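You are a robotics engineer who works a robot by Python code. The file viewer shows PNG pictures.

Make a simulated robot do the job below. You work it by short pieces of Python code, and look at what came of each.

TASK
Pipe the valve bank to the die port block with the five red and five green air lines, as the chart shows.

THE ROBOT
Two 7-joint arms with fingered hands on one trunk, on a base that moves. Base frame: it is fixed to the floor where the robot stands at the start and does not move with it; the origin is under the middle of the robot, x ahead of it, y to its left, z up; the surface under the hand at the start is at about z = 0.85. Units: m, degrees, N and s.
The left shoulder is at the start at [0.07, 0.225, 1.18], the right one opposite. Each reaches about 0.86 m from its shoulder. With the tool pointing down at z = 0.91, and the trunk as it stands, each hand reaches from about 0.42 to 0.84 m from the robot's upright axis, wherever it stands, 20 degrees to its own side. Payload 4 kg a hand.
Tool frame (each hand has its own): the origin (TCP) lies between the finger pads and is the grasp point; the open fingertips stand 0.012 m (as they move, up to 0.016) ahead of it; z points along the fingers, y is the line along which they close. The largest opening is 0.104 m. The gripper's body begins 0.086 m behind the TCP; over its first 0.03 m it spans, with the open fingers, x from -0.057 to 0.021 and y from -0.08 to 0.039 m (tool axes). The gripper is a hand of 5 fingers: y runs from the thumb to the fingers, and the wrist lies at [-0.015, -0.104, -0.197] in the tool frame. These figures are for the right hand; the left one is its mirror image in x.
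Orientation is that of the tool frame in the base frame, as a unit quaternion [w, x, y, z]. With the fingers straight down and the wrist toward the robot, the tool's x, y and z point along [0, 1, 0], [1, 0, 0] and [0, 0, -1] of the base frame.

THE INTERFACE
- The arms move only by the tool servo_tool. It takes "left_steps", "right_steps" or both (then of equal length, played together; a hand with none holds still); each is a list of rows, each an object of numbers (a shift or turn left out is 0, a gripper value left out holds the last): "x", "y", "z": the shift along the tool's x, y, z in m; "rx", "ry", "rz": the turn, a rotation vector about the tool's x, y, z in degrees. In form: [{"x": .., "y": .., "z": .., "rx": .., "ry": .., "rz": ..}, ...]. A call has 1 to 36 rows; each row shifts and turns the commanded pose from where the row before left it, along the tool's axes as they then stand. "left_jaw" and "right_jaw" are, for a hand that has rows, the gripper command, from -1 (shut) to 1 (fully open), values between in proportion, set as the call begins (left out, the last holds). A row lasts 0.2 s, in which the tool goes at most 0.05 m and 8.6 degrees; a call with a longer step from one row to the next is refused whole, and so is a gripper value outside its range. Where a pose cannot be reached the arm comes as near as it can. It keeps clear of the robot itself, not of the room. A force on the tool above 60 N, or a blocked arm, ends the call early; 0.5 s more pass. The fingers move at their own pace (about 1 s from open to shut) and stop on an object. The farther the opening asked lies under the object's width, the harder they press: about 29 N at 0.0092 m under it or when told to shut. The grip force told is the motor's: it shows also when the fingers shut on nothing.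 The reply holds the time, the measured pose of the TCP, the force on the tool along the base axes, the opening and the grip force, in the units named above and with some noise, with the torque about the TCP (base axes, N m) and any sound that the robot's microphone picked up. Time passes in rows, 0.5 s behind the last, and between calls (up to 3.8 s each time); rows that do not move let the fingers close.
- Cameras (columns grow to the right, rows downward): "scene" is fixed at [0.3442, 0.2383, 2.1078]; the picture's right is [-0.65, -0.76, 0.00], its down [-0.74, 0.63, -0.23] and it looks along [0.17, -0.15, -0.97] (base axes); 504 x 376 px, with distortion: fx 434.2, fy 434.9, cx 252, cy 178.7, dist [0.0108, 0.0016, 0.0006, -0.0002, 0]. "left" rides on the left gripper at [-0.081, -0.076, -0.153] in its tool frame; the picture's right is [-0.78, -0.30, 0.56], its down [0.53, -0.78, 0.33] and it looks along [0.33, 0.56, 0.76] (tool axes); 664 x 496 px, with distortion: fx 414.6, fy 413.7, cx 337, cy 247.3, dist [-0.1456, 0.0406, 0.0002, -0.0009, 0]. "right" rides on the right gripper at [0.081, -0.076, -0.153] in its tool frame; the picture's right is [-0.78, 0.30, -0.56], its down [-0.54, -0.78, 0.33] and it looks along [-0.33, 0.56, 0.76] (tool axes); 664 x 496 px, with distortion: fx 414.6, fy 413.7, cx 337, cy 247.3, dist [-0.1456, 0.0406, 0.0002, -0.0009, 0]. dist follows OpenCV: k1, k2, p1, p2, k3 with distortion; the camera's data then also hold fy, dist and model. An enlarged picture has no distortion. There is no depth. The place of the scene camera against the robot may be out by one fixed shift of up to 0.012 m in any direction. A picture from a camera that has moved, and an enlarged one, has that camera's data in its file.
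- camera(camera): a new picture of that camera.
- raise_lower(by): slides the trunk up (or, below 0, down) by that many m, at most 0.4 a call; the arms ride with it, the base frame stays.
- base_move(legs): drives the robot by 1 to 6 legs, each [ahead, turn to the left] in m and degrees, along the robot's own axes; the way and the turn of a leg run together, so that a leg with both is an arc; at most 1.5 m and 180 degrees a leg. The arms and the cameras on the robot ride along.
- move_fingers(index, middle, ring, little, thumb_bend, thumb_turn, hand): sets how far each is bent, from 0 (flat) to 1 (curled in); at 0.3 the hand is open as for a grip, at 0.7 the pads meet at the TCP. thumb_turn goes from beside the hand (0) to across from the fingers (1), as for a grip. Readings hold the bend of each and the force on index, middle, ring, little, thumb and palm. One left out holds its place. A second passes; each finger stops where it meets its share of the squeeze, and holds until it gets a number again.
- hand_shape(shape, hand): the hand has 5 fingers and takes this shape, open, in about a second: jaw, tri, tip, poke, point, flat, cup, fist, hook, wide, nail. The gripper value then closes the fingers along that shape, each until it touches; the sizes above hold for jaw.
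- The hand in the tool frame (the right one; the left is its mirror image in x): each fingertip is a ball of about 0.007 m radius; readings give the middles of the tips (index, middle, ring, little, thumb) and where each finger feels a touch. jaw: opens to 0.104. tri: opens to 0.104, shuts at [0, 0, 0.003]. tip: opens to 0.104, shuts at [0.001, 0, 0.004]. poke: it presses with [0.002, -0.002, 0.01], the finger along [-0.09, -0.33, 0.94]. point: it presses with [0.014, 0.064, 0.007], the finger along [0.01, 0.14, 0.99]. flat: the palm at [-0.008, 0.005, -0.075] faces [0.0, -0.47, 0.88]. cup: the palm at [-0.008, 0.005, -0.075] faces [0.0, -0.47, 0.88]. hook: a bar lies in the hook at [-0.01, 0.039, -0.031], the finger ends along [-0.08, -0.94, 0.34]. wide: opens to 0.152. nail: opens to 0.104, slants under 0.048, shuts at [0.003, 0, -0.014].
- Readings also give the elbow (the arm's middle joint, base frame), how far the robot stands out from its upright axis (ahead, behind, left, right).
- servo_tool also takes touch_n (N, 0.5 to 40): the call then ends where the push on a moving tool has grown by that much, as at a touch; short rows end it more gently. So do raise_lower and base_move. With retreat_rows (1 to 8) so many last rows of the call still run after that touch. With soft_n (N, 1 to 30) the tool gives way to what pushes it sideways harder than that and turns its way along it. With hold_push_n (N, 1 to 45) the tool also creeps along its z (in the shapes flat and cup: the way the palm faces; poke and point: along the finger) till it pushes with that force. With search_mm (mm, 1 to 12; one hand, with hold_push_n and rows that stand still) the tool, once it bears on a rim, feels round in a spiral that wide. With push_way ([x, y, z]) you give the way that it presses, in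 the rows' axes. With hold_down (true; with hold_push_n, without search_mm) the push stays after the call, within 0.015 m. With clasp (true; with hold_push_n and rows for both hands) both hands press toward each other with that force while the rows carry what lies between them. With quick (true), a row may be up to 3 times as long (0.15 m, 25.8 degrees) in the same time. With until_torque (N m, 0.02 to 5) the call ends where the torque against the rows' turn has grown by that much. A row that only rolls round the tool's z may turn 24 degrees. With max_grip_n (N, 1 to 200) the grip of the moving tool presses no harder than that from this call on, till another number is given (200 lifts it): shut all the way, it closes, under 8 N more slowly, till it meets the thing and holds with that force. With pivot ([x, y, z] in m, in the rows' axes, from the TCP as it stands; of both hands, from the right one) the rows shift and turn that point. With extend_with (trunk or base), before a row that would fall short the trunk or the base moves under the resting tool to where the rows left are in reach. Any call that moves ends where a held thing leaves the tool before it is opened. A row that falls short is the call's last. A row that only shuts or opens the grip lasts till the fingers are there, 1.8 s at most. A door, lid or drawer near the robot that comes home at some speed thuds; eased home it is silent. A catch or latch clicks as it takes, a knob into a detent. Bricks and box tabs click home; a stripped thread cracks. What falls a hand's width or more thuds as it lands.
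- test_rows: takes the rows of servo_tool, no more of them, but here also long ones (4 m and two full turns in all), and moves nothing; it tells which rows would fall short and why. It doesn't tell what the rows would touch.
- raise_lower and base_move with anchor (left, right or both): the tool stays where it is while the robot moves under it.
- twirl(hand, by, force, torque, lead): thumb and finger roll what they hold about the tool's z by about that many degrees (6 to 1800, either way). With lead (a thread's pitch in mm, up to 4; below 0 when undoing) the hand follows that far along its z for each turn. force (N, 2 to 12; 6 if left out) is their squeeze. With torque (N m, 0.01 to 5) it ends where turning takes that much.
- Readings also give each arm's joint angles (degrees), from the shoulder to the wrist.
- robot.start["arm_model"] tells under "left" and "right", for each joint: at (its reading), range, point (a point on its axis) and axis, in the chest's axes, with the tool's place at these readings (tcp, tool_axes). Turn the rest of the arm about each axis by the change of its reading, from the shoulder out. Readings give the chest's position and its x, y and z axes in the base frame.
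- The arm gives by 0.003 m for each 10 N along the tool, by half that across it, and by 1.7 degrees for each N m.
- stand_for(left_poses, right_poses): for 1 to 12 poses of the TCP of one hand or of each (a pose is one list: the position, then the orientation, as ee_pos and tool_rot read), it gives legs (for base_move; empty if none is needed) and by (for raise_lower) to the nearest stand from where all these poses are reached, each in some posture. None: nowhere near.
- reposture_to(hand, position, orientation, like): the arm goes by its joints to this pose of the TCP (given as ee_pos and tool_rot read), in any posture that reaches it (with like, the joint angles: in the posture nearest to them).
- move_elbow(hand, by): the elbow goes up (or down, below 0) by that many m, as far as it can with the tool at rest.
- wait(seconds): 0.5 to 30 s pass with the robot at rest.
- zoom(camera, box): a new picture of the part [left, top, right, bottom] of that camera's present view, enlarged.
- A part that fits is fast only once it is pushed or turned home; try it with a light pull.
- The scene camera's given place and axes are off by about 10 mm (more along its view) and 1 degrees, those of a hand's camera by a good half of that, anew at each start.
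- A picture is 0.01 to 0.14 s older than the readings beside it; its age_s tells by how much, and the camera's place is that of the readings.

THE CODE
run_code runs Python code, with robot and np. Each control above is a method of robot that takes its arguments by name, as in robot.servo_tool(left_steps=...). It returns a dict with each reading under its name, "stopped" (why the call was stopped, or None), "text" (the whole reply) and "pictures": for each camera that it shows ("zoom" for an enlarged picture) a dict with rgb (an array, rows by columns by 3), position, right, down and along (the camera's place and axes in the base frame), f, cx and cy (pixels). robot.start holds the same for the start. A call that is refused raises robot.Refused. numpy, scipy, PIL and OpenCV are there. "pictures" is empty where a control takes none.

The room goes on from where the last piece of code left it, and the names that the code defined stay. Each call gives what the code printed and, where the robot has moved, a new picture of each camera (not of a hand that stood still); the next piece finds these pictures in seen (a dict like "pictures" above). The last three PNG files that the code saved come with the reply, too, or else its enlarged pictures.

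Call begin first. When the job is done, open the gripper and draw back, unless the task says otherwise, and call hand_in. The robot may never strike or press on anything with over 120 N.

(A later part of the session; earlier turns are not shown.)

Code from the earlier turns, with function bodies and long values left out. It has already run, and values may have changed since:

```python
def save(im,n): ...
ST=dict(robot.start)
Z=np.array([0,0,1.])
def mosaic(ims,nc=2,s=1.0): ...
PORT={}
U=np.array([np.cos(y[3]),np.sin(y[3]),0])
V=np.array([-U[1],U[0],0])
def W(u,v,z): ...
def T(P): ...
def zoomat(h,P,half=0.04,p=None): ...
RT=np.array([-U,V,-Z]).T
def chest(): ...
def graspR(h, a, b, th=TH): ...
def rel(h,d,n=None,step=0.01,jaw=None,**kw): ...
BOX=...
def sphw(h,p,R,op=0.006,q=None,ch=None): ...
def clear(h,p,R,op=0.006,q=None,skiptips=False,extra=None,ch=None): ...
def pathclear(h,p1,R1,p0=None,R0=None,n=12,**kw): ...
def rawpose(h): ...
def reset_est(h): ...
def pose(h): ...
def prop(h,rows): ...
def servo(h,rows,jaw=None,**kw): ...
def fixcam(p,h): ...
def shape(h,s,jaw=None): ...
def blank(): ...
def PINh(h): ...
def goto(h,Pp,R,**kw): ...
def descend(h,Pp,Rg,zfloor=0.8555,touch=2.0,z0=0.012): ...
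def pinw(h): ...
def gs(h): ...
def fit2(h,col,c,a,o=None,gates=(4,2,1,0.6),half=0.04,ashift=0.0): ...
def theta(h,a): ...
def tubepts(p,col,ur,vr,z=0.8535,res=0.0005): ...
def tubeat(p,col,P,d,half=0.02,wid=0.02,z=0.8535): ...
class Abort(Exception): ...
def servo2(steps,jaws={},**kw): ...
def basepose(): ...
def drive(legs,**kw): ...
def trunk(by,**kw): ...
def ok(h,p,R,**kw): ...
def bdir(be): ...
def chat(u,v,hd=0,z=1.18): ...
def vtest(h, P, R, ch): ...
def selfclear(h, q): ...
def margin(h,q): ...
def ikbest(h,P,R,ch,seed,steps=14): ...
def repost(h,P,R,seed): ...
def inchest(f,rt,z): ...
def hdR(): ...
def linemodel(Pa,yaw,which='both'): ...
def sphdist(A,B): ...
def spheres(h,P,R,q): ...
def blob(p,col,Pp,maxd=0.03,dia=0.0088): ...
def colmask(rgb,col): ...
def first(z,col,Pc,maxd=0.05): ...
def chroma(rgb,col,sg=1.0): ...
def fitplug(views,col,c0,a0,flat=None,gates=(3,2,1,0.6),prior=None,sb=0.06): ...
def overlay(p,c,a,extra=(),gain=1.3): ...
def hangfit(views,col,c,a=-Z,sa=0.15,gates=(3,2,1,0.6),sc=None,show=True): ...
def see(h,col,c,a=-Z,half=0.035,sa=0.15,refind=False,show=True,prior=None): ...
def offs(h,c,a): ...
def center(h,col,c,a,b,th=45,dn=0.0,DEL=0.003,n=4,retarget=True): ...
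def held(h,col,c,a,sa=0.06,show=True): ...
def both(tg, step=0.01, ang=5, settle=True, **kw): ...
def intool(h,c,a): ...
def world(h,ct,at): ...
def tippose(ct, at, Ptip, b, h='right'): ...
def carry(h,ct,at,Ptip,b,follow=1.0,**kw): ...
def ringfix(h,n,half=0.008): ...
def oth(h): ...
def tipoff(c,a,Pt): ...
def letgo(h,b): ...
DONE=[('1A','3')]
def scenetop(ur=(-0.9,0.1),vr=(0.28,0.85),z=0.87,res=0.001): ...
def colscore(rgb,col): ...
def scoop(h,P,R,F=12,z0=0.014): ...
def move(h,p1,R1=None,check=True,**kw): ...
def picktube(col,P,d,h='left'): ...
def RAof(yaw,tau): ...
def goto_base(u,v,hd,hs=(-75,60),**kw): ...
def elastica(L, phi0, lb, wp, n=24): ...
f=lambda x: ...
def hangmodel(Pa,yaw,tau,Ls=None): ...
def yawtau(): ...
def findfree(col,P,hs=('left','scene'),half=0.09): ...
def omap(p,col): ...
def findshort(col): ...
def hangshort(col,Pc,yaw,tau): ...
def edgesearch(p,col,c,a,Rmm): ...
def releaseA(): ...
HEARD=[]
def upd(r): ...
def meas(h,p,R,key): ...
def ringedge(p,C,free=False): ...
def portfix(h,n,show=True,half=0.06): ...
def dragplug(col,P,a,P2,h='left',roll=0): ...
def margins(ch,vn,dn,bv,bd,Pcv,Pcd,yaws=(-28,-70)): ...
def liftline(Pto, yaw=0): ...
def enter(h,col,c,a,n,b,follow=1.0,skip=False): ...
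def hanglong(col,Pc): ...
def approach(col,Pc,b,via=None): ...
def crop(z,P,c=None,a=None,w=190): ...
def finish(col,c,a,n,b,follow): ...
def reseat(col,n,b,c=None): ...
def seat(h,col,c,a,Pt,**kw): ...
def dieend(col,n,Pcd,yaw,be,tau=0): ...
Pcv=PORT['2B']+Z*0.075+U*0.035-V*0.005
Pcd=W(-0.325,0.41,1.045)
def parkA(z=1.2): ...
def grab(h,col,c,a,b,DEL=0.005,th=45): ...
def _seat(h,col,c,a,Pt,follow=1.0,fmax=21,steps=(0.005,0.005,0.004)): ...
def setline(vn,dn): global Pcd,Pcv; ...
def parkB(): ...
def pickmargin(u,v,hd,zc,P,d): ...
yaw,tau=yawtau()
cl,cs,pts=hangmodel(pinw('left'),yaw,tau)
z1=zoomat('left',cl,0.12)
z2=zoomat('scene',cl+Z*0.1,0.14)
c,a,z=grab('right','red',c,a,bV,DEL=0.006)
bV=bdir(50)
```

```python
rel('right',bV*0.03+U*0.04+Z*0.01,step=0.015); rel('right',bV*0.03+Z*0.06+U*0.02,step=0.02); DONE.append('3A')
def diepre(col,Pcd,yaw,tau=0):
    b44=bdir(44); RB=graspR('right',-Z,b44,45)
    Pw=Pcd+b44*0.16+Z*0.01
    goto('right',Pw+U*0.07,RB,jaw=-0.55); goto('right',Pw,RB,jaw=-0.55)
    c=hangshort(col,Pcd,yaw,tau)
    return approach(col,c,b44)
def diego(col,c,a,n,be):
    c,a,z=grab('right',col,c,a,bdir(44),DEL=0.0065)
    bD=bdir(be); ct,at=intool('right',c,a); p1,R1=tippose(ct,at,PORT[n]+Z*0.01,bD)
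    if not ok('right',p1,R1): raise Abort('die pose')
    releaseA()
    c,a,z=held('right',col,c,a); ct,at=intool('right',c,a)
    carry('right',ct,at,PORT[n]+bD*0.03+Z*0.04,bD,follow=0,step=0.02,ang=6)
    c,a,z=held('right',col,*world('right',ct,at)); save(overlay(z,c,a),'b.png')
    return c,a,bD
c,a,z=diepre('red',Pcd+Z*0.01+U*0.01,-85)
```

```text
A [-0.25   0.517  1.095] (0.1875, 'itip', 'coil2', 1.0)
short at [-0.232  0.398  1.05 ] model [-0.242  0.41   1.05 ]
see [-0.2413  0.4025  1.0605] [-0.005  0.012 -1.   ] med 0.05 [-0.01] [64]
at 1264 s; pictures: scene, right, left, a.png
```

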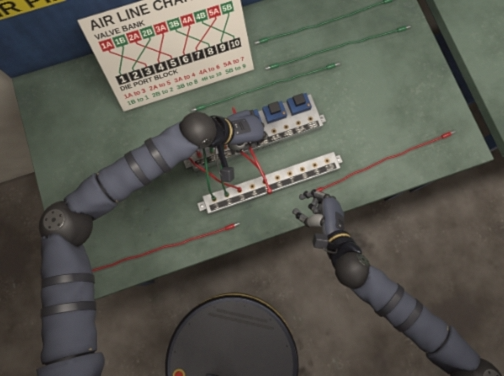

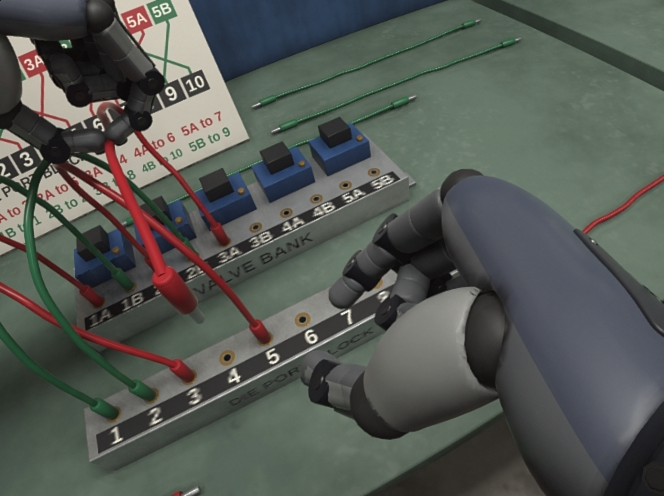

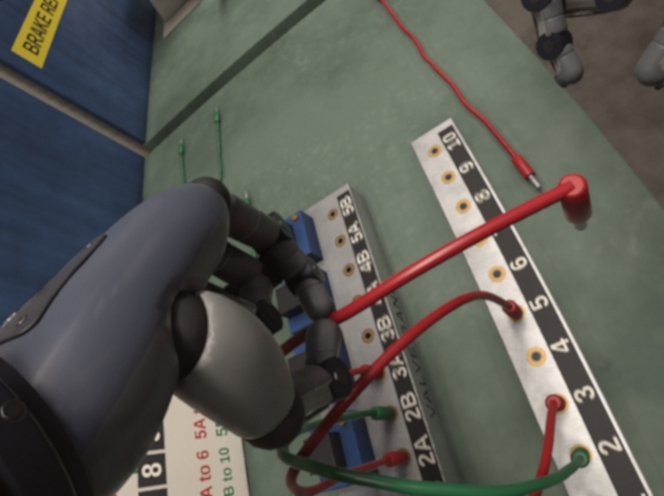

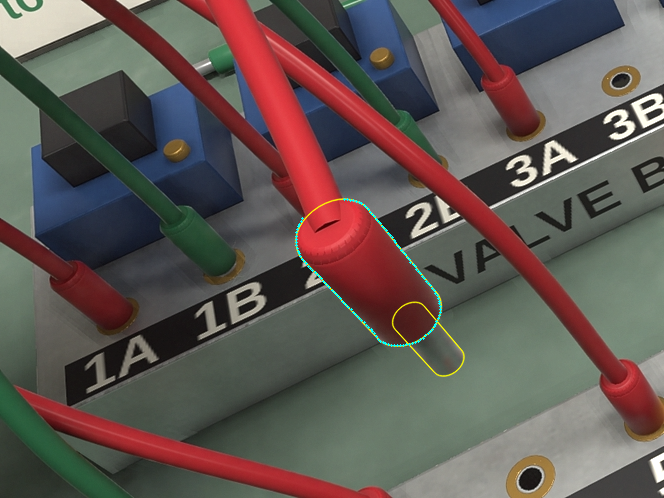

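```python
c,a,bD=diego('red',c,a,'4',90)
```

```text
see [-0.2399  0.4008  1.0747] [-0.057 -0.232 -0.971] med 0.22 [-0.0] [34]
Traceback (most recent call last):
  File "code125", line 2, in <module>
    c,a,bD=diego('red',c,a,'4',90)
           ~~~~~^^^^^^^^^^^^^^^^^^
  File "code124", line 10, in diego
    c,a,z=grab('right',col,c,a,bdir(44),DEL=0.0065)
          ~~~~^^^^^^^^^^^^^^^^^^^^^^^^^^^^^^^^^^^^^
  File "code114", line 6, in grab
    if z['info'][0]>0.08 or z['info'][2][0]<30: save(overlay(z,c,a),'a.png'); raise Abort('bad fit')
                                                                              ^^^^^^^^^^^^^^^^^^^^^^
Abort: bad fit
at 1266 s; pictures: scene, right, a.png
```

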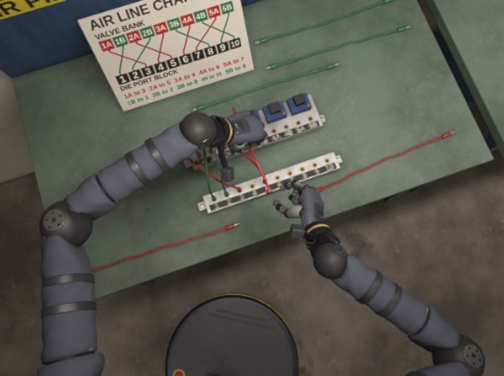

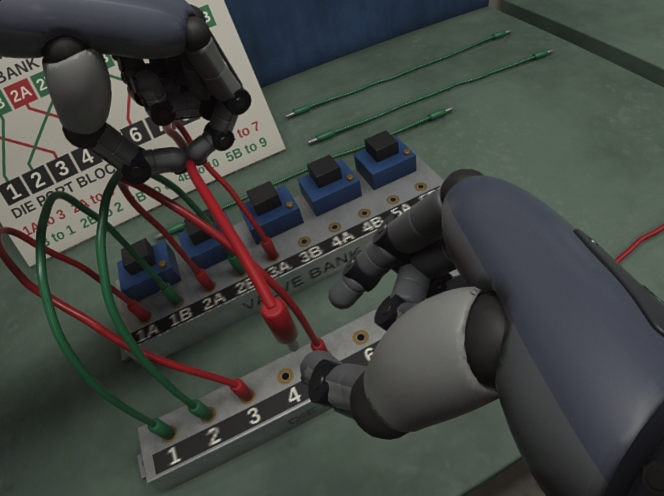

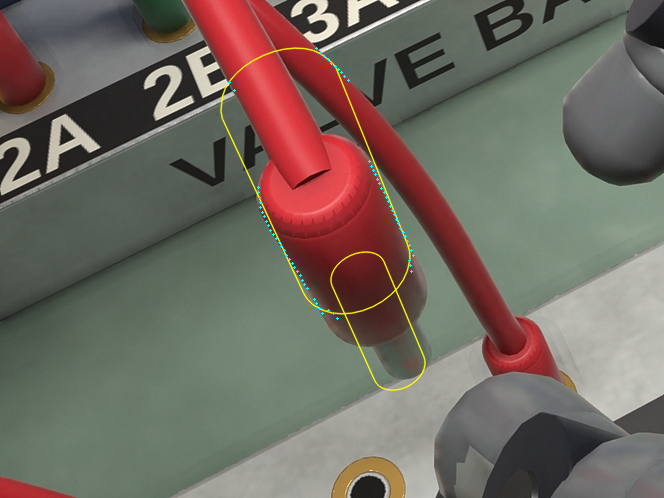

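```python
def grab(h,col,c,a,b,DEL=0.005,th=45):
    R=graspR(h,a,b,th); nn=np.cross(R[:,1],a); nn*=np.sign(nn@R[:,2])
    goto(h,c-a*DEL-nn*0.028,R,step=0.015,jaw=-0.55)
    c0,a0=c,a
    c,a,z=see(h,col,c0,a0,sa=0.3)
    if z['info'][0]>0.08 or z['info'][2][0]<30: c,a,z=see(h,col,c0,a0,refind=True,sa=0.3)
    if z['info'][0]>0.08 or z['info'][2][0]<30: save(overlay(z,c,a),'a.png'); raise Abort('bad fit')
    for tr in range(3):
        c,a,z=center(h,col,c,a,b,th,dn=0.0001,DEL=DEL)
        if z['info'][0]>0.08 or z['info'][2][0]<22: save(overlay(z,c,a),'a.png'); raise Abort('bad fit')
        servo(h,[{}]*5,jaw=-1,max_grip_n=3); servo(h,[{}]*3,jaw=-1,max_grip_n=6)
        c,a,z=held(h,col,c,a)
        t=[x for x in (ST[h+'_touch'] or []) if x]
        if len(t)<2 or z['info'][0]>0.1: gs(h); save(overlay(z,c,a),'a.png'); raise Abort('bad grip')
        if abs(offs(h,c,a)[0])<=1.4 and abs(theta(h,a)-th)<9: return c,a,z
        servo(h,[{}]*4,jaw=-0.55); upd(robot.wait(seconds=1)); c,a,z=see(h,col,c,a,sa=0.3)
    raise Abort('bad grip')
c,a,bD=diego('red',c,a,'4',90)
```

```text
see [-0.2404  0.4025  1.0606] [-0.005  0.011 -1.   ] med 0.03 [-0.01] [53]
offs [-0.66  0.04  6.21] (0.02793927699250902, [-0.01], [38])
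offs [-0.26  0.43  6.87] (0.03923957989356526, [-0.01], [40])
offs [ 0.61 -0.82  6.35] (0.04408479837681484, [-0.01], [37])
offs [ 0.11 -0.38  7.19] (0.03005414620767085, [-0.0], [37])
held t 1272.6 w 0.006 F 5.7 offs [-2.87 -0.82  4.03] th 47.0 a [ 0.002 -0.03  -1.   ] 0.03 [31] [[0.0007, 0.008, 0.0042], [0.0001, -0.0134, 0.0035]]
see [-0.24    0.4024  1.059 ] [-0.004 -0.009 -1.   ] med 0.04 [-0.01] [39]
offs [ 0.41 -0.33  6.55] (0.04648125426590015, [-0.01], [38])
offs [ 0.51 -0.61  6.46] (0.03703322490938808, [-0.0], [39])
offs [ 0.33 -0.24  6.23] (0.028183666643483297, [-0.0], [37])
held t 1279.9 w 0.0054 F 2.5 offs [-2.64  1.08  3.47] th 44.6 a [-0.019 -0.014 -1.   ] 0.03 [29] [[0.001, 0.0109, 0.0038], [0.002, -0.0122, 0.0026]]
see [-0.2408  0.4021  1.0593] [-0.004 -0.006 -1.   ] med 0.04 [-0.01] [39]
offs [0.23 0.22 6.45] (0.03269972197963494, [-0.0], [39])
held t 1286.1 w 0.004 F 6.1 offs [-3.21  1.32  4.  ] th 45.3 a [-0.01 -0.02 -1.  ] 0.03 [29] [[0.0004, 0.0106, 0.0045], [-0.0001, -0.0111, 0.0027]]
see [-0.2393  0.4011  1.0611] [ 0.127  0.009 -0.992] med 0.08 [-0.0] [30]
Traceback (most recent call last):
  File "code126", line 19, in <module>
    c,a,bD=diego('red',c,a,'4',90)
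           ~~~~~^^^^^^^^^^^^^^^^^^
  File "code124", line 10, in diego
    c,a,z=grab('right',col,c,a,bdir(44),DEL=0.0065)
          ~~~~^^^^^^^^^^^^^^^^^^^^^^^^^^^^^^^^^^^^^
  File "code126", line 18, in grab
    raise Abort('bad grip')
Abort: bad grip
at 1289 s; pictures: scene, right, 1923_zoom.png, 1927_zoom.png, 1931_zoom.png
```

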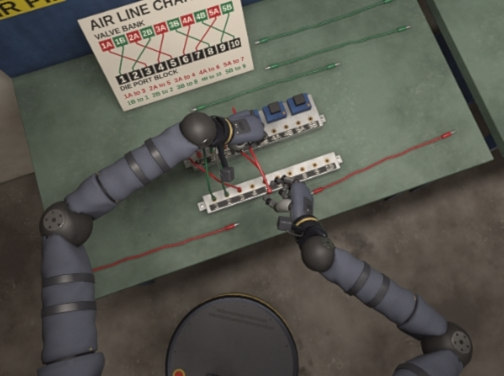

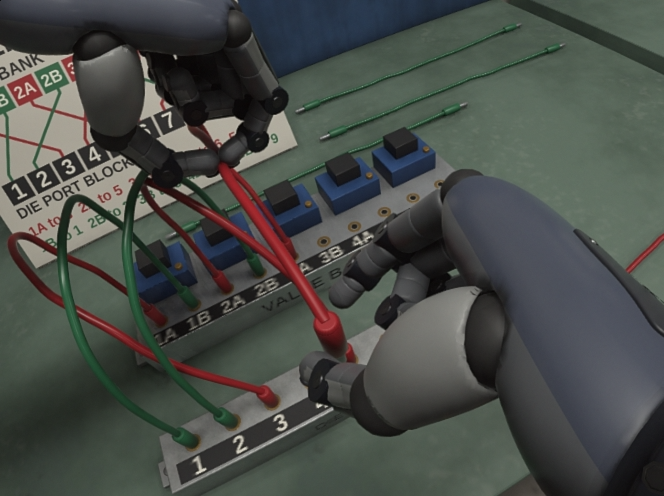

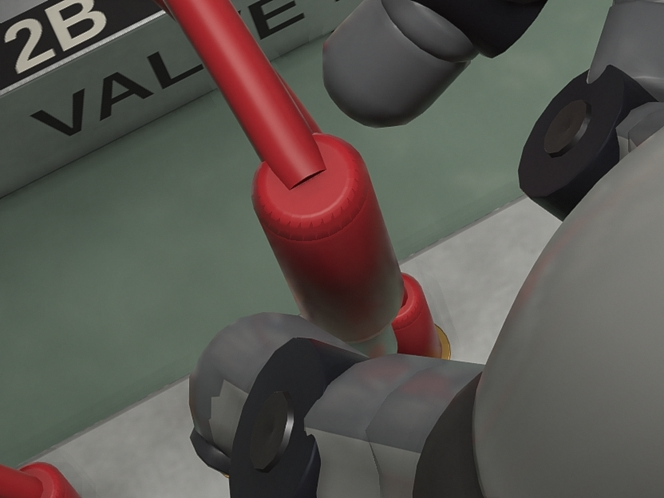

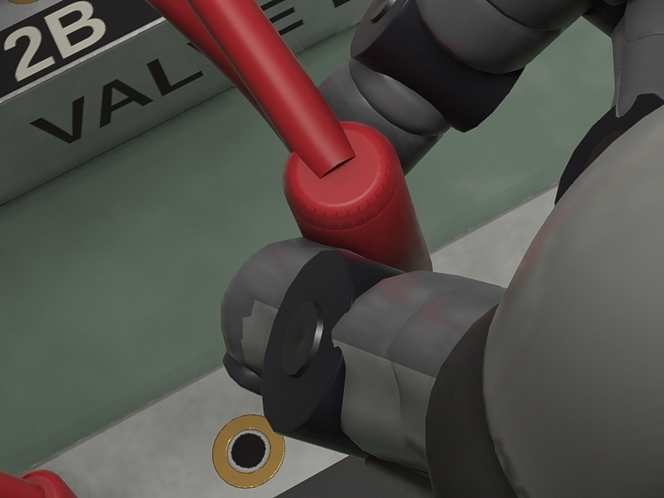

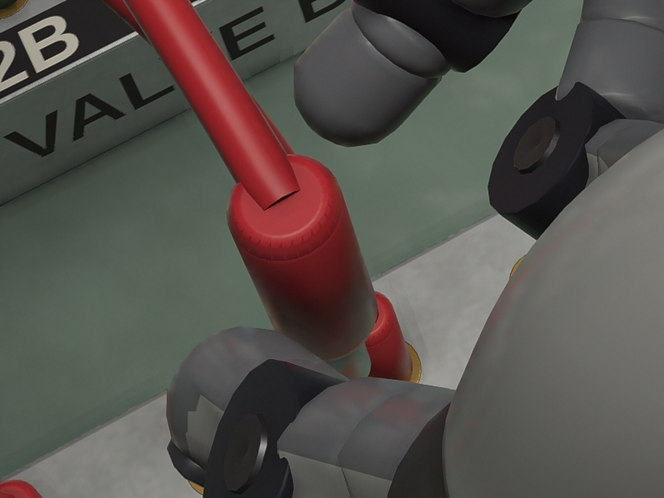

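```python
def grab(h,col,c,a,b,DEL=0.005,th=45,dn=0.0001):
    R=graspR(h,a,b,th); nn=np.cross(R[:,1],a); nn*=np.sign(nn@R[:,2])
    goto(h,c-a*DEL-nn*0.028,R,step=0.015,jaw=-0.55)
    c0,a0=c,a
    c,a,z=see(h,col,c0,a0,sa=0.3)
    if z['info'][0]>0.08 or z['info'][2][0]<30: c,a,z=see(h,col,c0,a0,refind=True,sa=0.3)
    if z['info'][0]>0.08 or z['info'][2][0]<30: save(overlay(z,c,a),'a.png'); raise Abort('bad fit')
    for tr in range(4):
        c,a,z=center(h,col,c,a,b,th,dn=dn,DEL=DEL); c1,a1=c,a
        if z['info'][0]>0.08 or z['info'][2][0]<22: save(overlay(z,c,a),'a.png'); raise Abort('bad fit')
        servo(h,[{}]*5,jaw=-1,max_grip_n=3); servo(h,[{}]*3,jaw=-1,max_grip_n=6)
        c,a,z=held(h,col,c,a)
        t=[x for x in (ST[h+'_touch'] or []) if x]
        if len(t)<2 or z['info'][0]>0.1: gs(h); save(overlay(z,c,a),'a.png'); raise Abort('bad grip')
        o=offs(h,c,a)[0]
        if abs(o)<=1.5 and abs(theta(h,a)-th)<9: save(overlay(z,c,a),'a.png'); return c,a,z
        dn-=np.clip(o*0.0003,-0.0008,0.0008)
        servo(h,[{}]*4,jaw=-0.55); upd(robot.wait(seconds=1.5)); c,a,z=see(h,col,c1,a1,sa=0.1)
    raise Abort('bad grip')
def diego(col,c,a,n,be,dn=0.0003):
    c,a,z=grab('right',col,c,a,bdir(44),DEL=0.0065,dn=dn)
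    bD=bdir(be); ct,at=intool('right',c,a); p1,R1=tippose(ct,at,PORT[n]+Z*0.01,bD)
    if not ok('right',p1,R1): raise Abort('die pose')
    releaseA()
    c,a,z=held('right',col,c,a); ct,at=intool('right',c,a)
    carry('right',ct,at,PORT[n]+bD*0.03+Z*0.04,bD,follow=0,step=0.02,ang=6)
    c,a,z=held('right',col,*world('right',ct,at)); save(overlay(z,c,a),'b.png')
    return c,a,bD
c,a,bD=diego('red',W(-0.2404,0.4023,1.06),-Z,'4',90,dn=0.0013)
```

```text
see [-0.2406  0.402   1.0603] [ 0.008 -0.02  -1.   ] med 0.04 [-0.01] [55]
offs [2.18 0.13 8.22] (0.03490811105352132, [-0.0], [39])
offs [ 0.93 -0.26  7.08] (0.03048118774718113, [-0.0], [39])
offs [ 0.61 -0.87  5.8 ] (0.0390107723727192, [-0.0], [40])
offs [1.11 0.11 5.6 ] (0.034113739247612004, [-0.0], [41])
held t 1296.0 w 0.0035 F 6.6 offs [0.15 1.04 3.63] th 38.3 a [-0.081  0.058 -0.995] 0.03 [30] [[0.001, 0.0107, 0.0057], [-0.0003, -0.0119, 0.0035]]
held t 1300.3 w 0.0035 F 6.2 offs [0.23 0.74 2.58] th 37.5 a [-0.088  0.071 -0.994] 0.03 [29] [[0.001, 0.0107, 0.0057], [0.0013, -0.012, 0.0034]]
held t 1302.6 w 0.0033 F 6.0 offs [-0.33  0.61  2.5 ] th 37.9 a [ 0.008 -0.01  -1.   ] 0.03 [26] [[0.001, 0.0107, 0.0057], [-0.0004, -0.0115, 0.0033]]
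at 1303 s; pictures: scene, right, left, a.png, b.png
```

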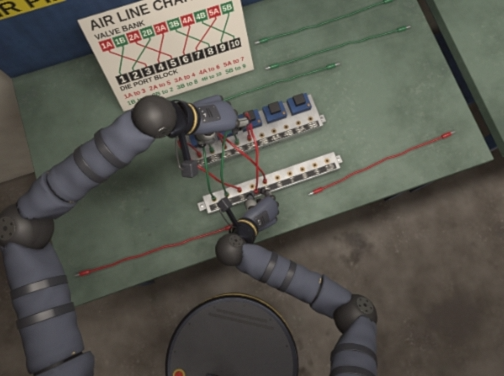

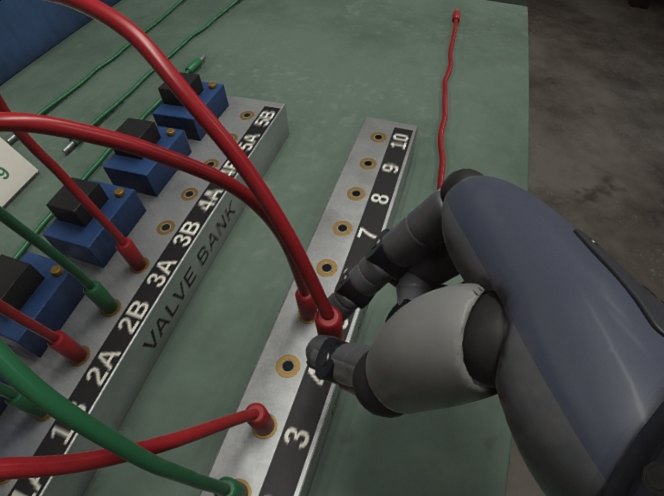

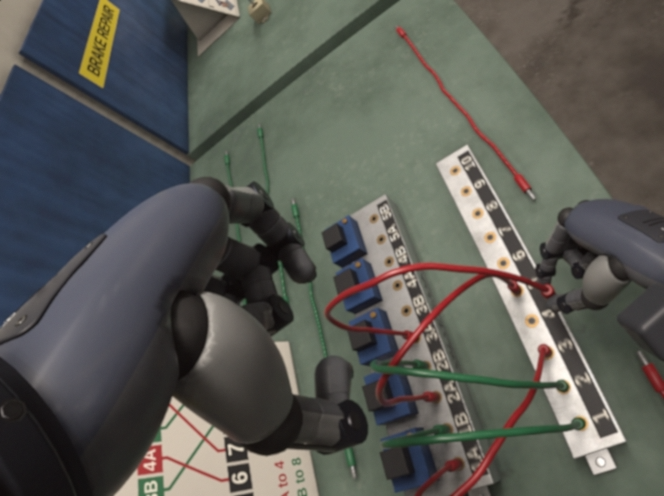

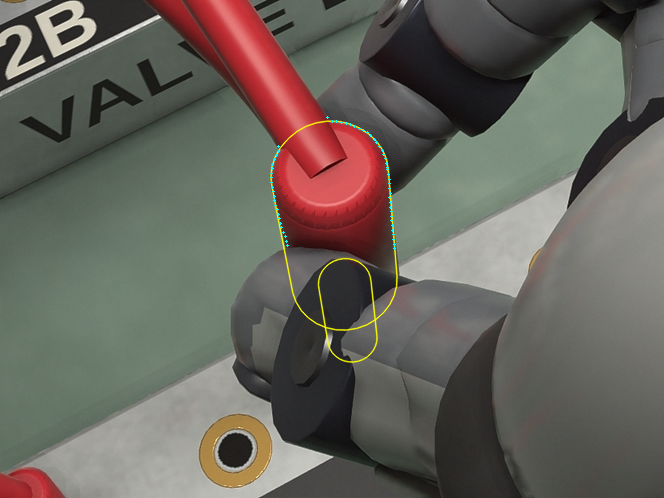

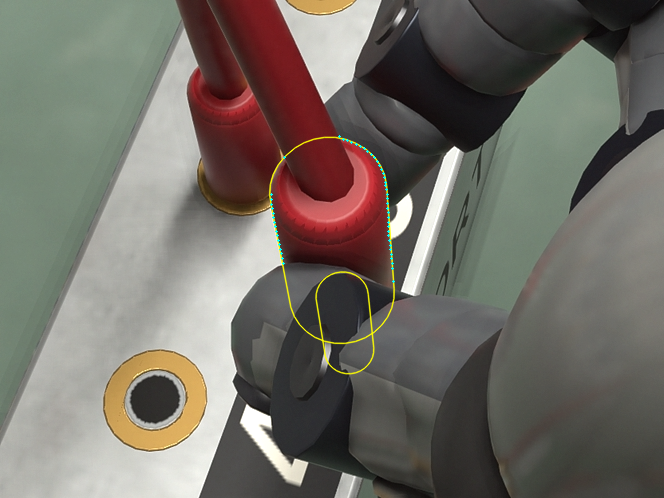

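```python
finish('red',c,a,'4',bD,0)
rel('right',bD*0.06+Z*0.05,step=0.02); DONE.append('4'); print(HEARD[-3:])
```

```text
held t 1304.1 w 0.0035 F 5.5 offs [-0.05  0.68  2.36] th 36.9 a [ 0.001  0.017 -1.   ] 0.04 [31] [[0.001, 0.0107, 0.0057], [-0.0004, -0.0115, 0.0033]]
rings [('4', 256, [0.3, -0.6])]
 aim [ 0.1 -0.2  3.8] ring False th 37.3 [-0.1  0.7  2.5]
touch
tip-port [-1.3 -0.1 -6.5] [-0.01 -0.   -1.  ] [0.4, 0.2, 0.9]
  >> heard: snap
push [(4.8, 1.1), (6.3, 1.8), (10.0, 1.3), (11.9, 1.4), (10.8, 0.9), (11.7, 1.0)] snap True pinch z 0.9023
pull [(1.0, 2.2), (-0.0, 1.0), (0.2, 0.7), (-0.1, 0.8), (-2.4, 1.6)] pinch z 0.9043
last push 1.1
[(1126.7, 'snap'), (1236.4, 'snap'), (1312.5, 'snap')]
at 1326 s; pictures: scene, right, a.png
```

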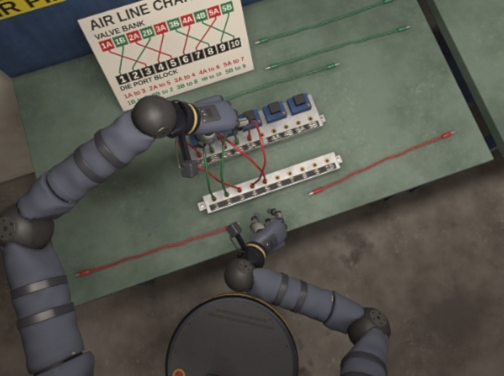

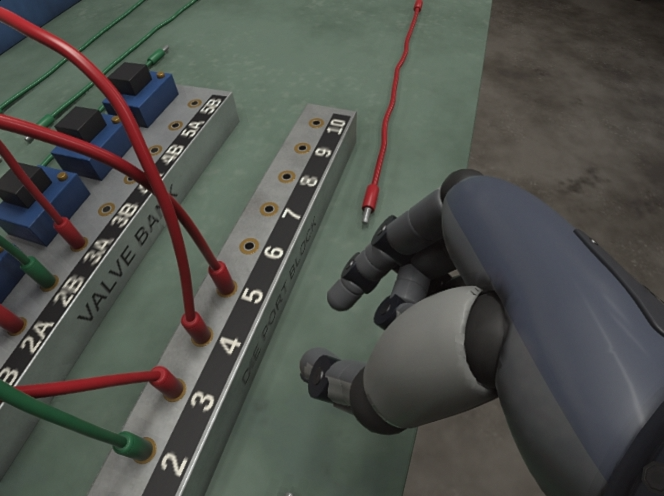

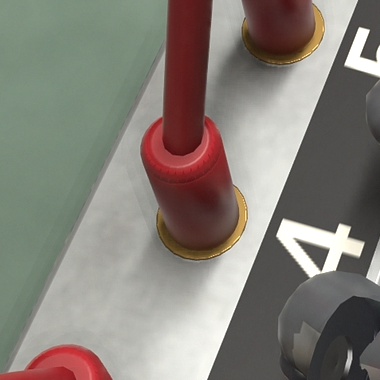

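```python
parkB(); rel('left',Z*0.03-V*0.05,step=0.03); parkA(1.25)
P1=W(-0.04,0.748,0.8535); d1=U
for (u,v,hd) in ((-0.2,-0.05,-20),(-0.1,-0.05,-20),(-0.1,-0.05,-10),(0,-0.05,-10),(0,-0.05,-30)):
    print(u,v,hd,[pickmargin(u,v,hd,zc,P1,d1) for zc in (1.12,1.2,1.27)])
Rg=graspR('left',-d1,Z,90)
G2pts=np.array([np.r_[W(u,0.805,0.856),0.006] for u in np.arange(-0.10,0.1,0.005)])
for op in (0.004,0.02):
  Cw,r,N=sphw('left',P1+Z*0.004-Rg@PINh('left'),Rg,op,None,None) if False else (None,None,None)
setline('3B','8')
for u in (-0.52,-0.48,-0.44):
    for hd in (-27,-33):
        print(u,hd,margins(chat(u,-0.07,hd,1.31),'3B','8',48,60,Pcv,Pcd,(-36,-60)))
save(scenetop((-0.45,0.45),(0.3,0.95),0.855),'a.png')
```

```text
-0.2 -0.05 -20 [[-99, -99], [-99, -99], [-99, -99]]
-0.1 -0.05 -20 [[43, 44], [35, 44], [7, 42]]
-0.1 -0.05 -10 [[-99, 15], [-99, 14], [-99, -99]]
0 -0.05 -10 [[39, 40], [29, 40], [-99, 37]]
0 -0.05 -30 [[55, 47], [61, 53], [56, 58]]
-0.52 -27 [ 34  42  41  56  43  23 -99  29]
-0.52 -33 [22 31 47 50 48 36 26 39]
-0.48 -27 [32 40 37 52 39 33 24 37]
-0.48 -33 [21 30 42 48 44 45 37 46]
-0.44 -27 [29 37 33 50 36 42 35 44]
-0.44 -33 [18 27 38 45 41 52 46 54]
at 1333 s; pictures: scene, right, left, a.png
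```

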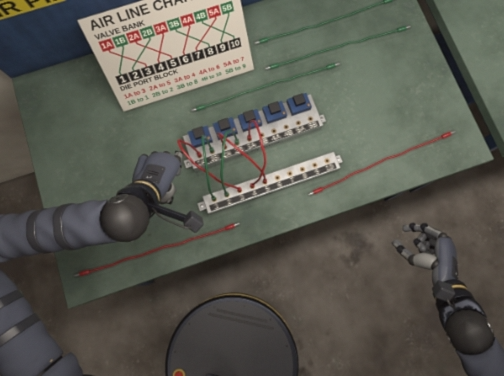

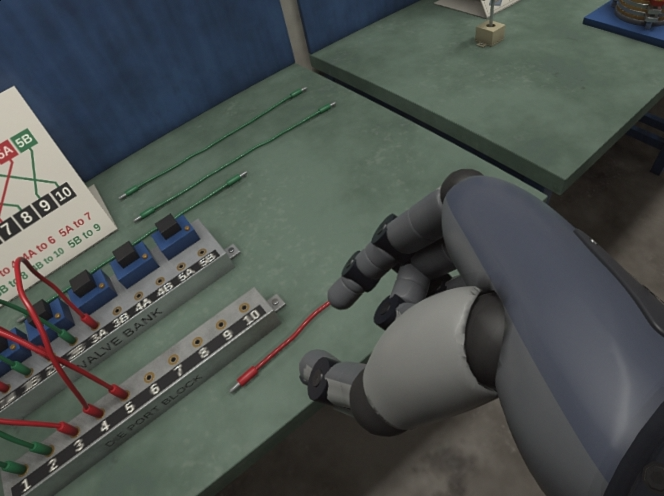

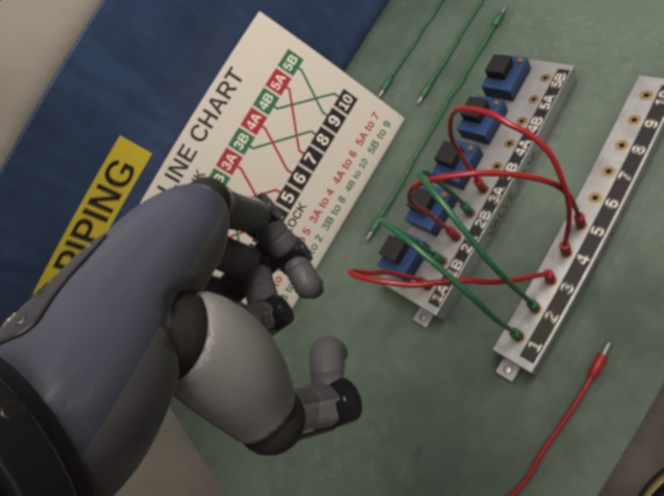

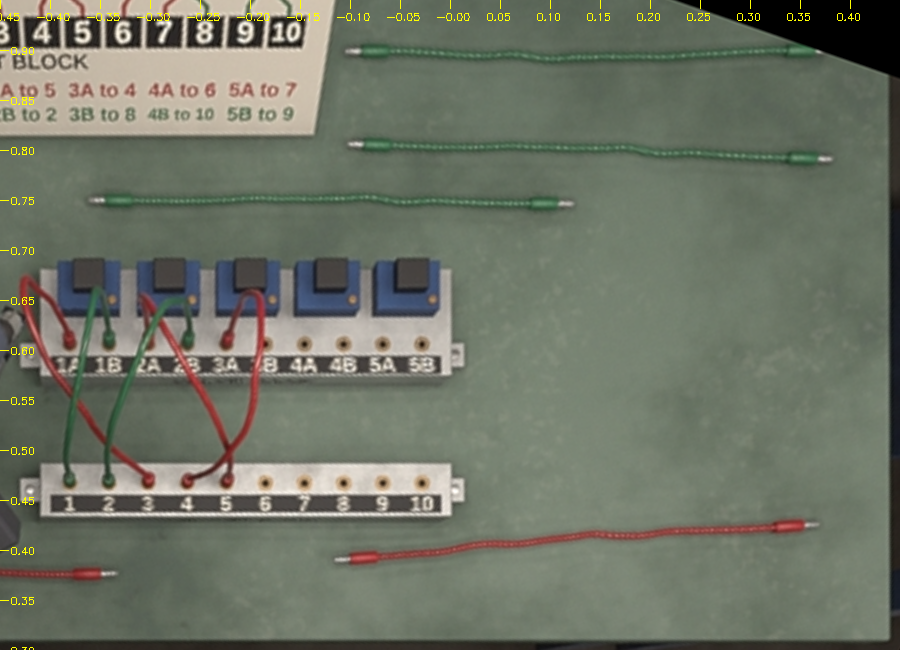

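```python
goto_base(-0.04,-0.05,-28)
trunk(1.21-ST['chest position'][2],anchor='both')
print(T(pinw('left')),T(pinw('right')))
goto('left',W(-0.03,0.66,1.18),RT,jaw=-0.6)
print(pathclear('left',W(-0.04,0.745,1.0)-RT@PINh('left'),RT))
goto('left',W(-0.04,0.745,1.0),RT)
Rg=graspR('left',-d1,Z,90)
for op in (0.002,0.012,0.02):
    Cw,r,N=sphw('left',P1+Z*0.004-Rg@PINh('left'),Rg,op,None,None); d=np.linalg.norm(Cw[:,None]-G2pts[None,:,:3],axis=2)-r[:,None]-0.006
    BOXs={k:v for k,v in BOX.items() if k!='table'}; Bk=BOX; BOX=BOXs; cl=clear('left',P1+Z*0.004-Rg@PINh('left'),Rg,op=op); BOX=Bk
    print(op,d.min().round(4),N[d.min(1).argmin()],cl)
print(ST['left_elbow'] if 'left_elbow' in ST else [k for k in ST if 'elbow' in k])
```

```text
[[-0.16, 0.0], [0.0, -43.63], [0.6, 0.0], [0.0, 47.0]]
base [ -0.035  -0.048 -27.526] 
[0.0368 0.4791 1.2521] [0.4604 0.2554 1.1844]
(0.0669, 'ttip', 'coil4', 1.0)
0.002 0.0136 index (0.0138, 'wrist', 'coil4')
0.012 0.0081 index (0.0138, 'wrist', 'coil4')
0.02 0.0033 index (0.0138, 'wrist', 'coil4')
[0.5109, 0.1122, 1.1926]
at 1348 s; pictures: scene, right, left
```

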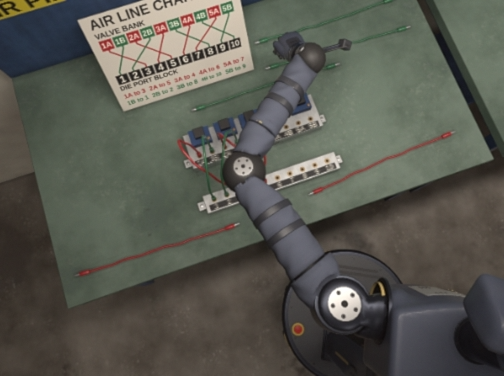

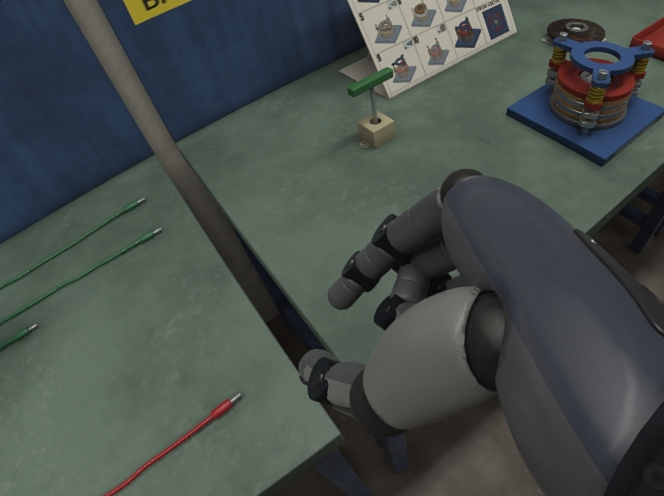

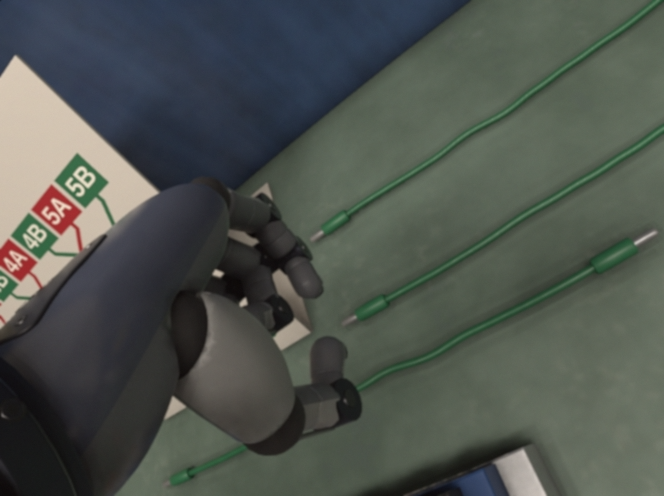

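```python
trunk(0.05,anchor='both'); print(T(np.array(ST['left_elbow'])))
upd(robot.move_elbow(hand='left',by=0.06)); reset_est('left'); print(T(np.array(ST['left_elbow'])),ST['left_joint angles'])
P,d,Rg=picktube('green',P1,d1); print(T(np.array(ST['left_elbow'])))
```

```text
[-0.2857  0.4342  1.2259]
[-0.272   0.4383  1.2816] [97.3, 42.8, -118.1, 69.3, 67.4, -51.1, 68.9]
tube [-0.04    0.7488] [1.    0.004] width 0.0065
clear (-0.0022, 'index', 'table')
touch
down [[-0.0388, 0.7665, 0.8567], [-0.0395, 0.7301, 0.8569]] [0.2, -0.7, 2.1] [[-0.0064, 0.0125, -0.0076], None, None, None, None]
left t 1359.4 w 0.0001 F 12.2 f [-0.3, 1.0, 1.9] touch [[-0.0087, 0.0091, -0.006]]
left t 1361.3 w 0.0001 F 19.7 f [-0.7, 0.2, 0.1] touch []
[-0.24    0.4444  1.2177]
at 1361 s; pictures: scene, left, 2021_zoom.png
```

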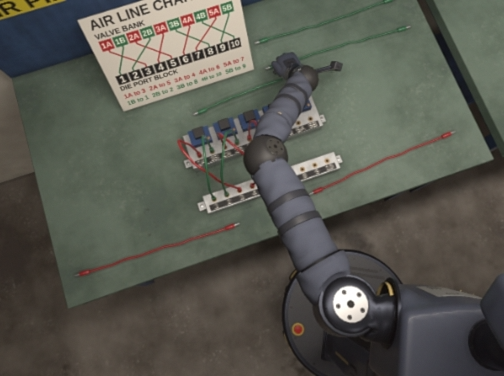

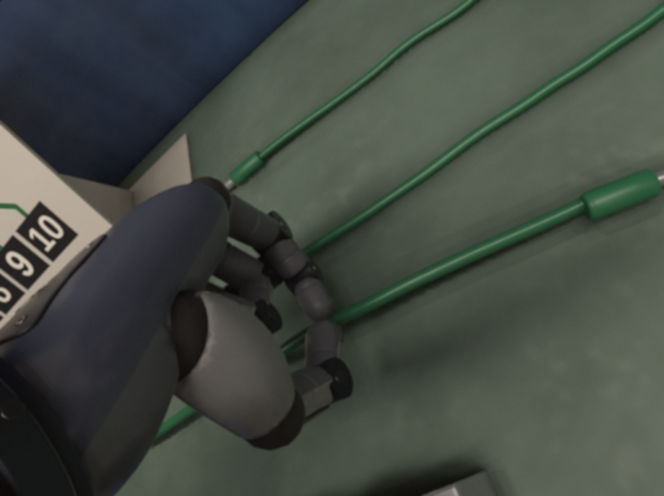

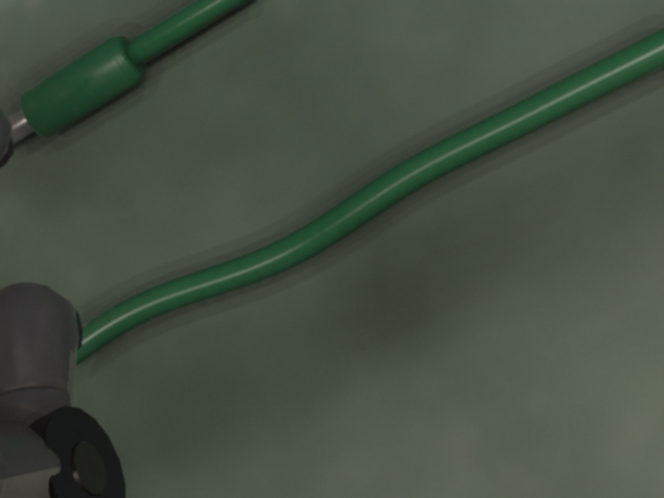

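```python
goto('left',W(0.0,0.745,1.0),Rg,step=0.015)
goto('left',W(0.04,0.72,1.17),RAof(-10,5),step=0.02)
trunk(1.31-ST['chest position'][2],anchor='both')
goto('left',W(0.04,0.56,1.30),RAof(-27,10),step=0.02)
goto('left',W(0.03,0.50,1.42),RAof(-32,45),step=0.015,ang=4); gs('left')
goto_base(-0.48,-0.07,-30)
print(T(pinw('left')),T(pinw('right')),yawtau(),margins(chest(),'3B','8',50,60,Pcv,Pcd,(-36,-60)),ST['left_joint angles'])
upd(robot.wait(seconds=3)); blank()
```

```text
left t 1376.0 w 0.0001 F 19.7 f [-0.3, -0.3, 0.1] touch []
[[0.0, -47.47], [-0.53, 0.0], [0.0, 45.0], [0.13, 0.0]]
base [ -0.478  -0.069 -29.809] 
[-0.3937  0.473   1.42  ] [0.029  0.2139 1.1819] (np.float64(-34.16041600968428), np.float64(44.84057651602884)) [27 35 39 50 41 39 32 42] [121.1, 64.8, -87.6, 101.6, 115.8, -61.4, 53.4]
at 1395 s; pictures: scene, right, left
```

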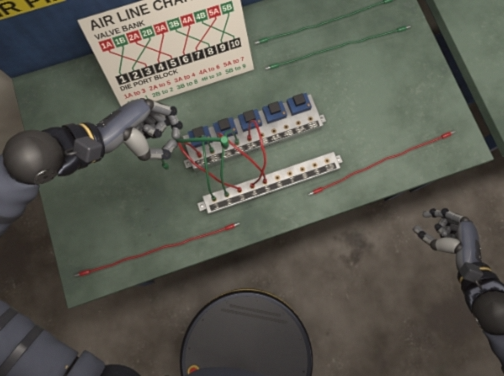

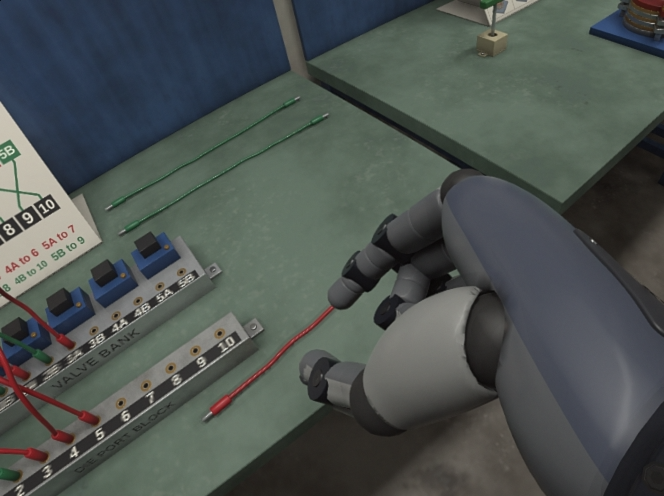

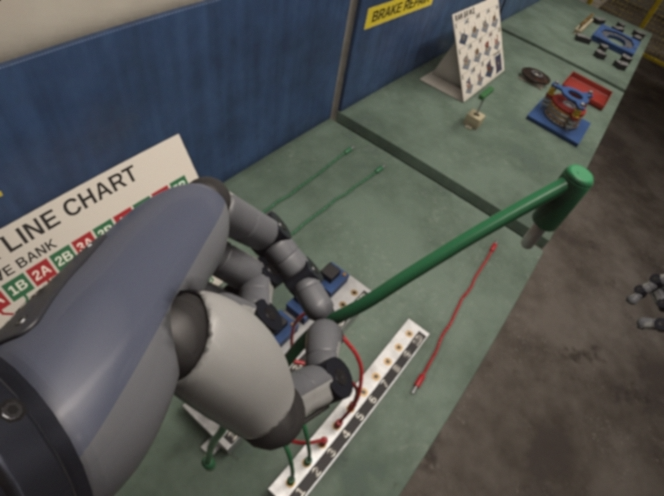

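```python
hanglong('green',Pcv)
bV=bdir(46)
c,a,z=approach('green',Pcv,bV,via=Z*0.02+bV*0.04+U*0.07)
```

```text
long off [-0.062  0.046 -0.275]
see [-0.1514  0.5919  0.9675] [-0.01   0.032 -0.999] med 0.04 [-0.01] [59]
at 1412 s; pictures: scene, right, left, a.png
```

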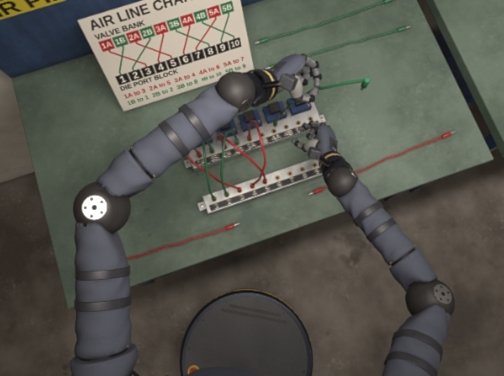

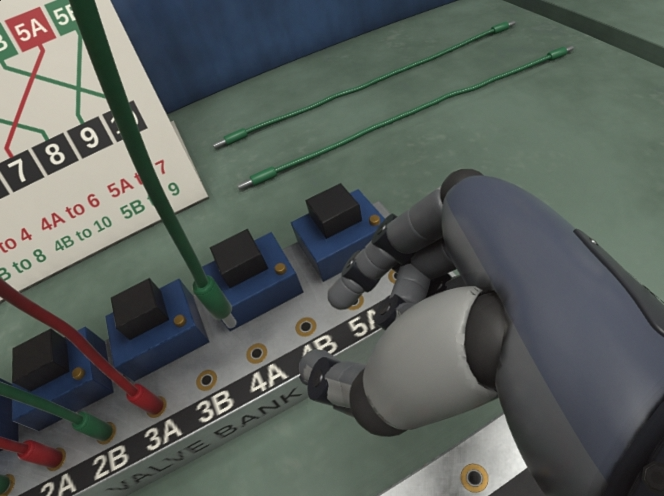

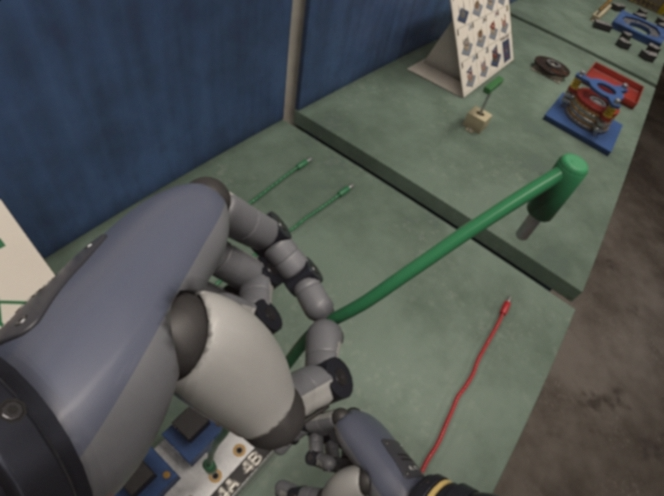

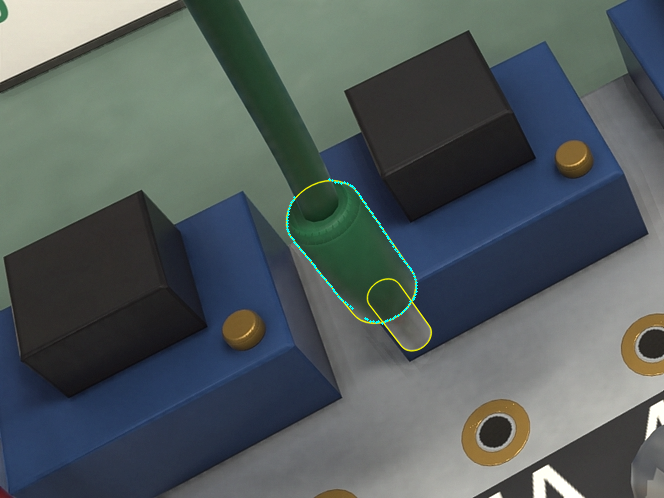

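```python
c,a,z=grab('right','green',c,a,bV,DEL=0.006)
bV=bdir(50)
finish('green',c,a,'3B',bV,1.0); print(HEARD[-2:])
```

```text
see [-0.1506  0.5918  0.9674] [-0.005  0.034 -0.999] med 0.04 [-0.0] [43]
offs [0.69 0.4  7.06] (0.03919890227102253, [-0.0], [38])
offs [-0.23 -0.7   5.  ] (0.04480724380305438, [-0.0], [39])
offs [0.14 0.15 5.98] (0.04194747000764938, [-0.0], [37])
held t 1418.7 w 0.0054 F 5.9 offs [ 0.11 -0.21  5.09] th 36.9 a [-0.113  0.132 -0.985] 0.05 [26] [[0.0022, 0.0097, 0.0045], [-0.0004, -0.0124, 0.0028]]
held t 1420.4 w 0.0054 F 6.4 offs [ 0.02 -0.29  4.9 ] th 35.6 a [-0.011  0.022 -1.   ] 0.03 [26] [[0.0022, 0.0097, 0.0045], [-0.0004, -0.0124, 0.0028]]
rings [('3A', 124, [-0.5, -0.5]), ('3B', 272, [-0.1, -0.4]), ('4A', 360, [-0.1, -0.3])]
 aim [-2.   0.8  4. ] ring True th 34.0 [ 0.8 -0.6  4.5]
 aim [-0.   0.6  3.2] ring True th 33.5 [ 0.8 -0.6  4.3]
 aim [0.4 0.5 2.3] ring True th 33.7 [ 0.9 -0.1  5.1]
touch
tip-port [ 1.9 -1.3  0.4] [ 0.03 -0.03 -1.  ] [0.2, -0.4, 1.1]
 aim [ 1.7 -0.6  3.4] ring True th 34.2 [0.1 0.  5.6]
 aim [-0.5 -0.6  2.5] ring True th 34.5 [0.1 0.1 5.8]
 aim [-0.5  0.2  3.1] ring True th 34.7 [0.2 0.1 5.9]
touch
tip-port [-0.7 -0.3 -5.3] [ 0.   -0.01 -1.  ] [0.0, 0.2, 0.6]
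  >> heard: snap
push [(2.7, 0.7), (7.2, 1.4), (9.9, 0.9), (10.0, 1.3), (13.4, 1.1), (11.9, 0.7), (12.7, 1.1)] snap True pinch z 0.9073
pull [(4.6, 1.3), (0.4, 1.9), (-0.1, 2.3), (0.0, 0.5), (0.1, 1.5), (-0.9, 0.2)] pinch z 0.91
last push 5.3
[(1312.5, 'snap'), (1437.6, 'snap')]
at 1452 s; pictures: scene, right, left, a.png
```

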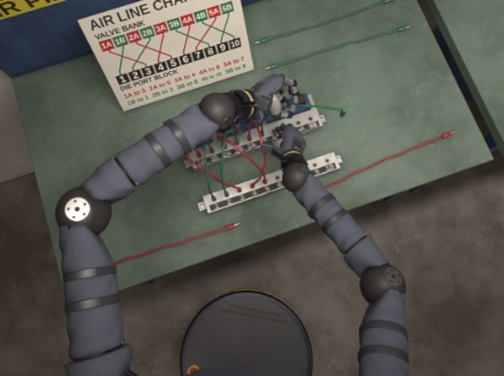

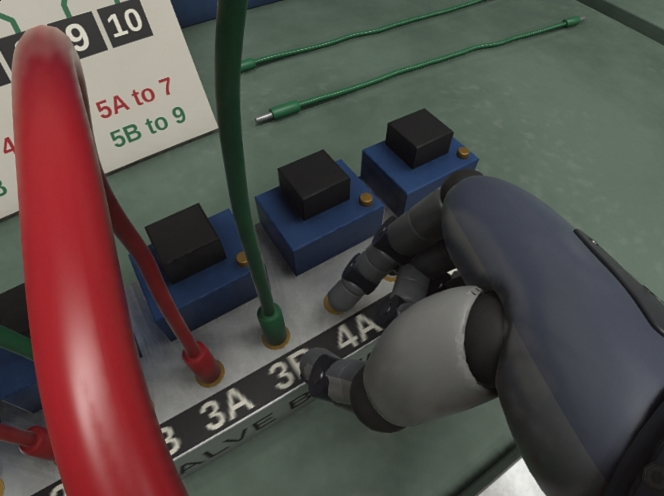

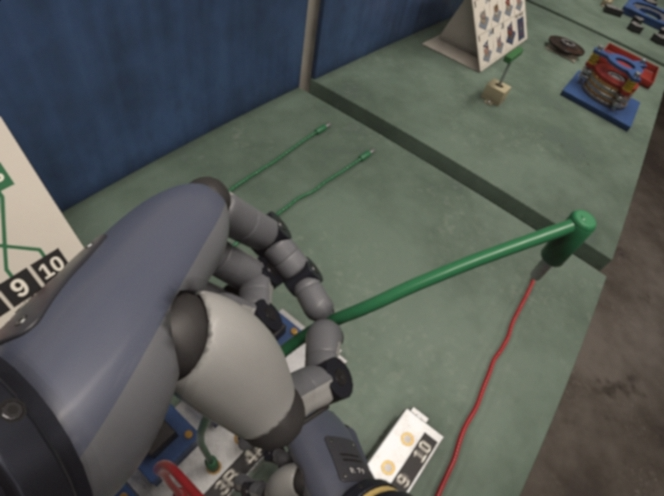

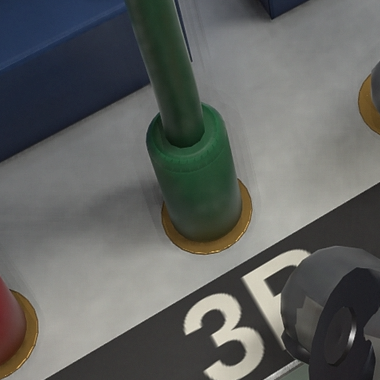

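```python
rel('right',bV*0.03+U*0.04+Z*0.01,step=0.015); rel('right',bV*0.03+Z*0.06+U*0.02,step=0.02); DONE.append('3B')
c,a,z=diepre('green',Pcd+Z*0.01,-65)
```

```text
A [-0.144  0.507  1.095] (0.1896, 'itip', 'coil3', 1.0)
short at [-0.113  0.409  1.049] model [-0.099  0.408  1.049]
see [-0.106   0.4126  1.0147] [-0.008  0.026 -1.   ] med 0.05 [-0.02] [60]
at 1467 s; pictures: scene, right, left, a.png
```

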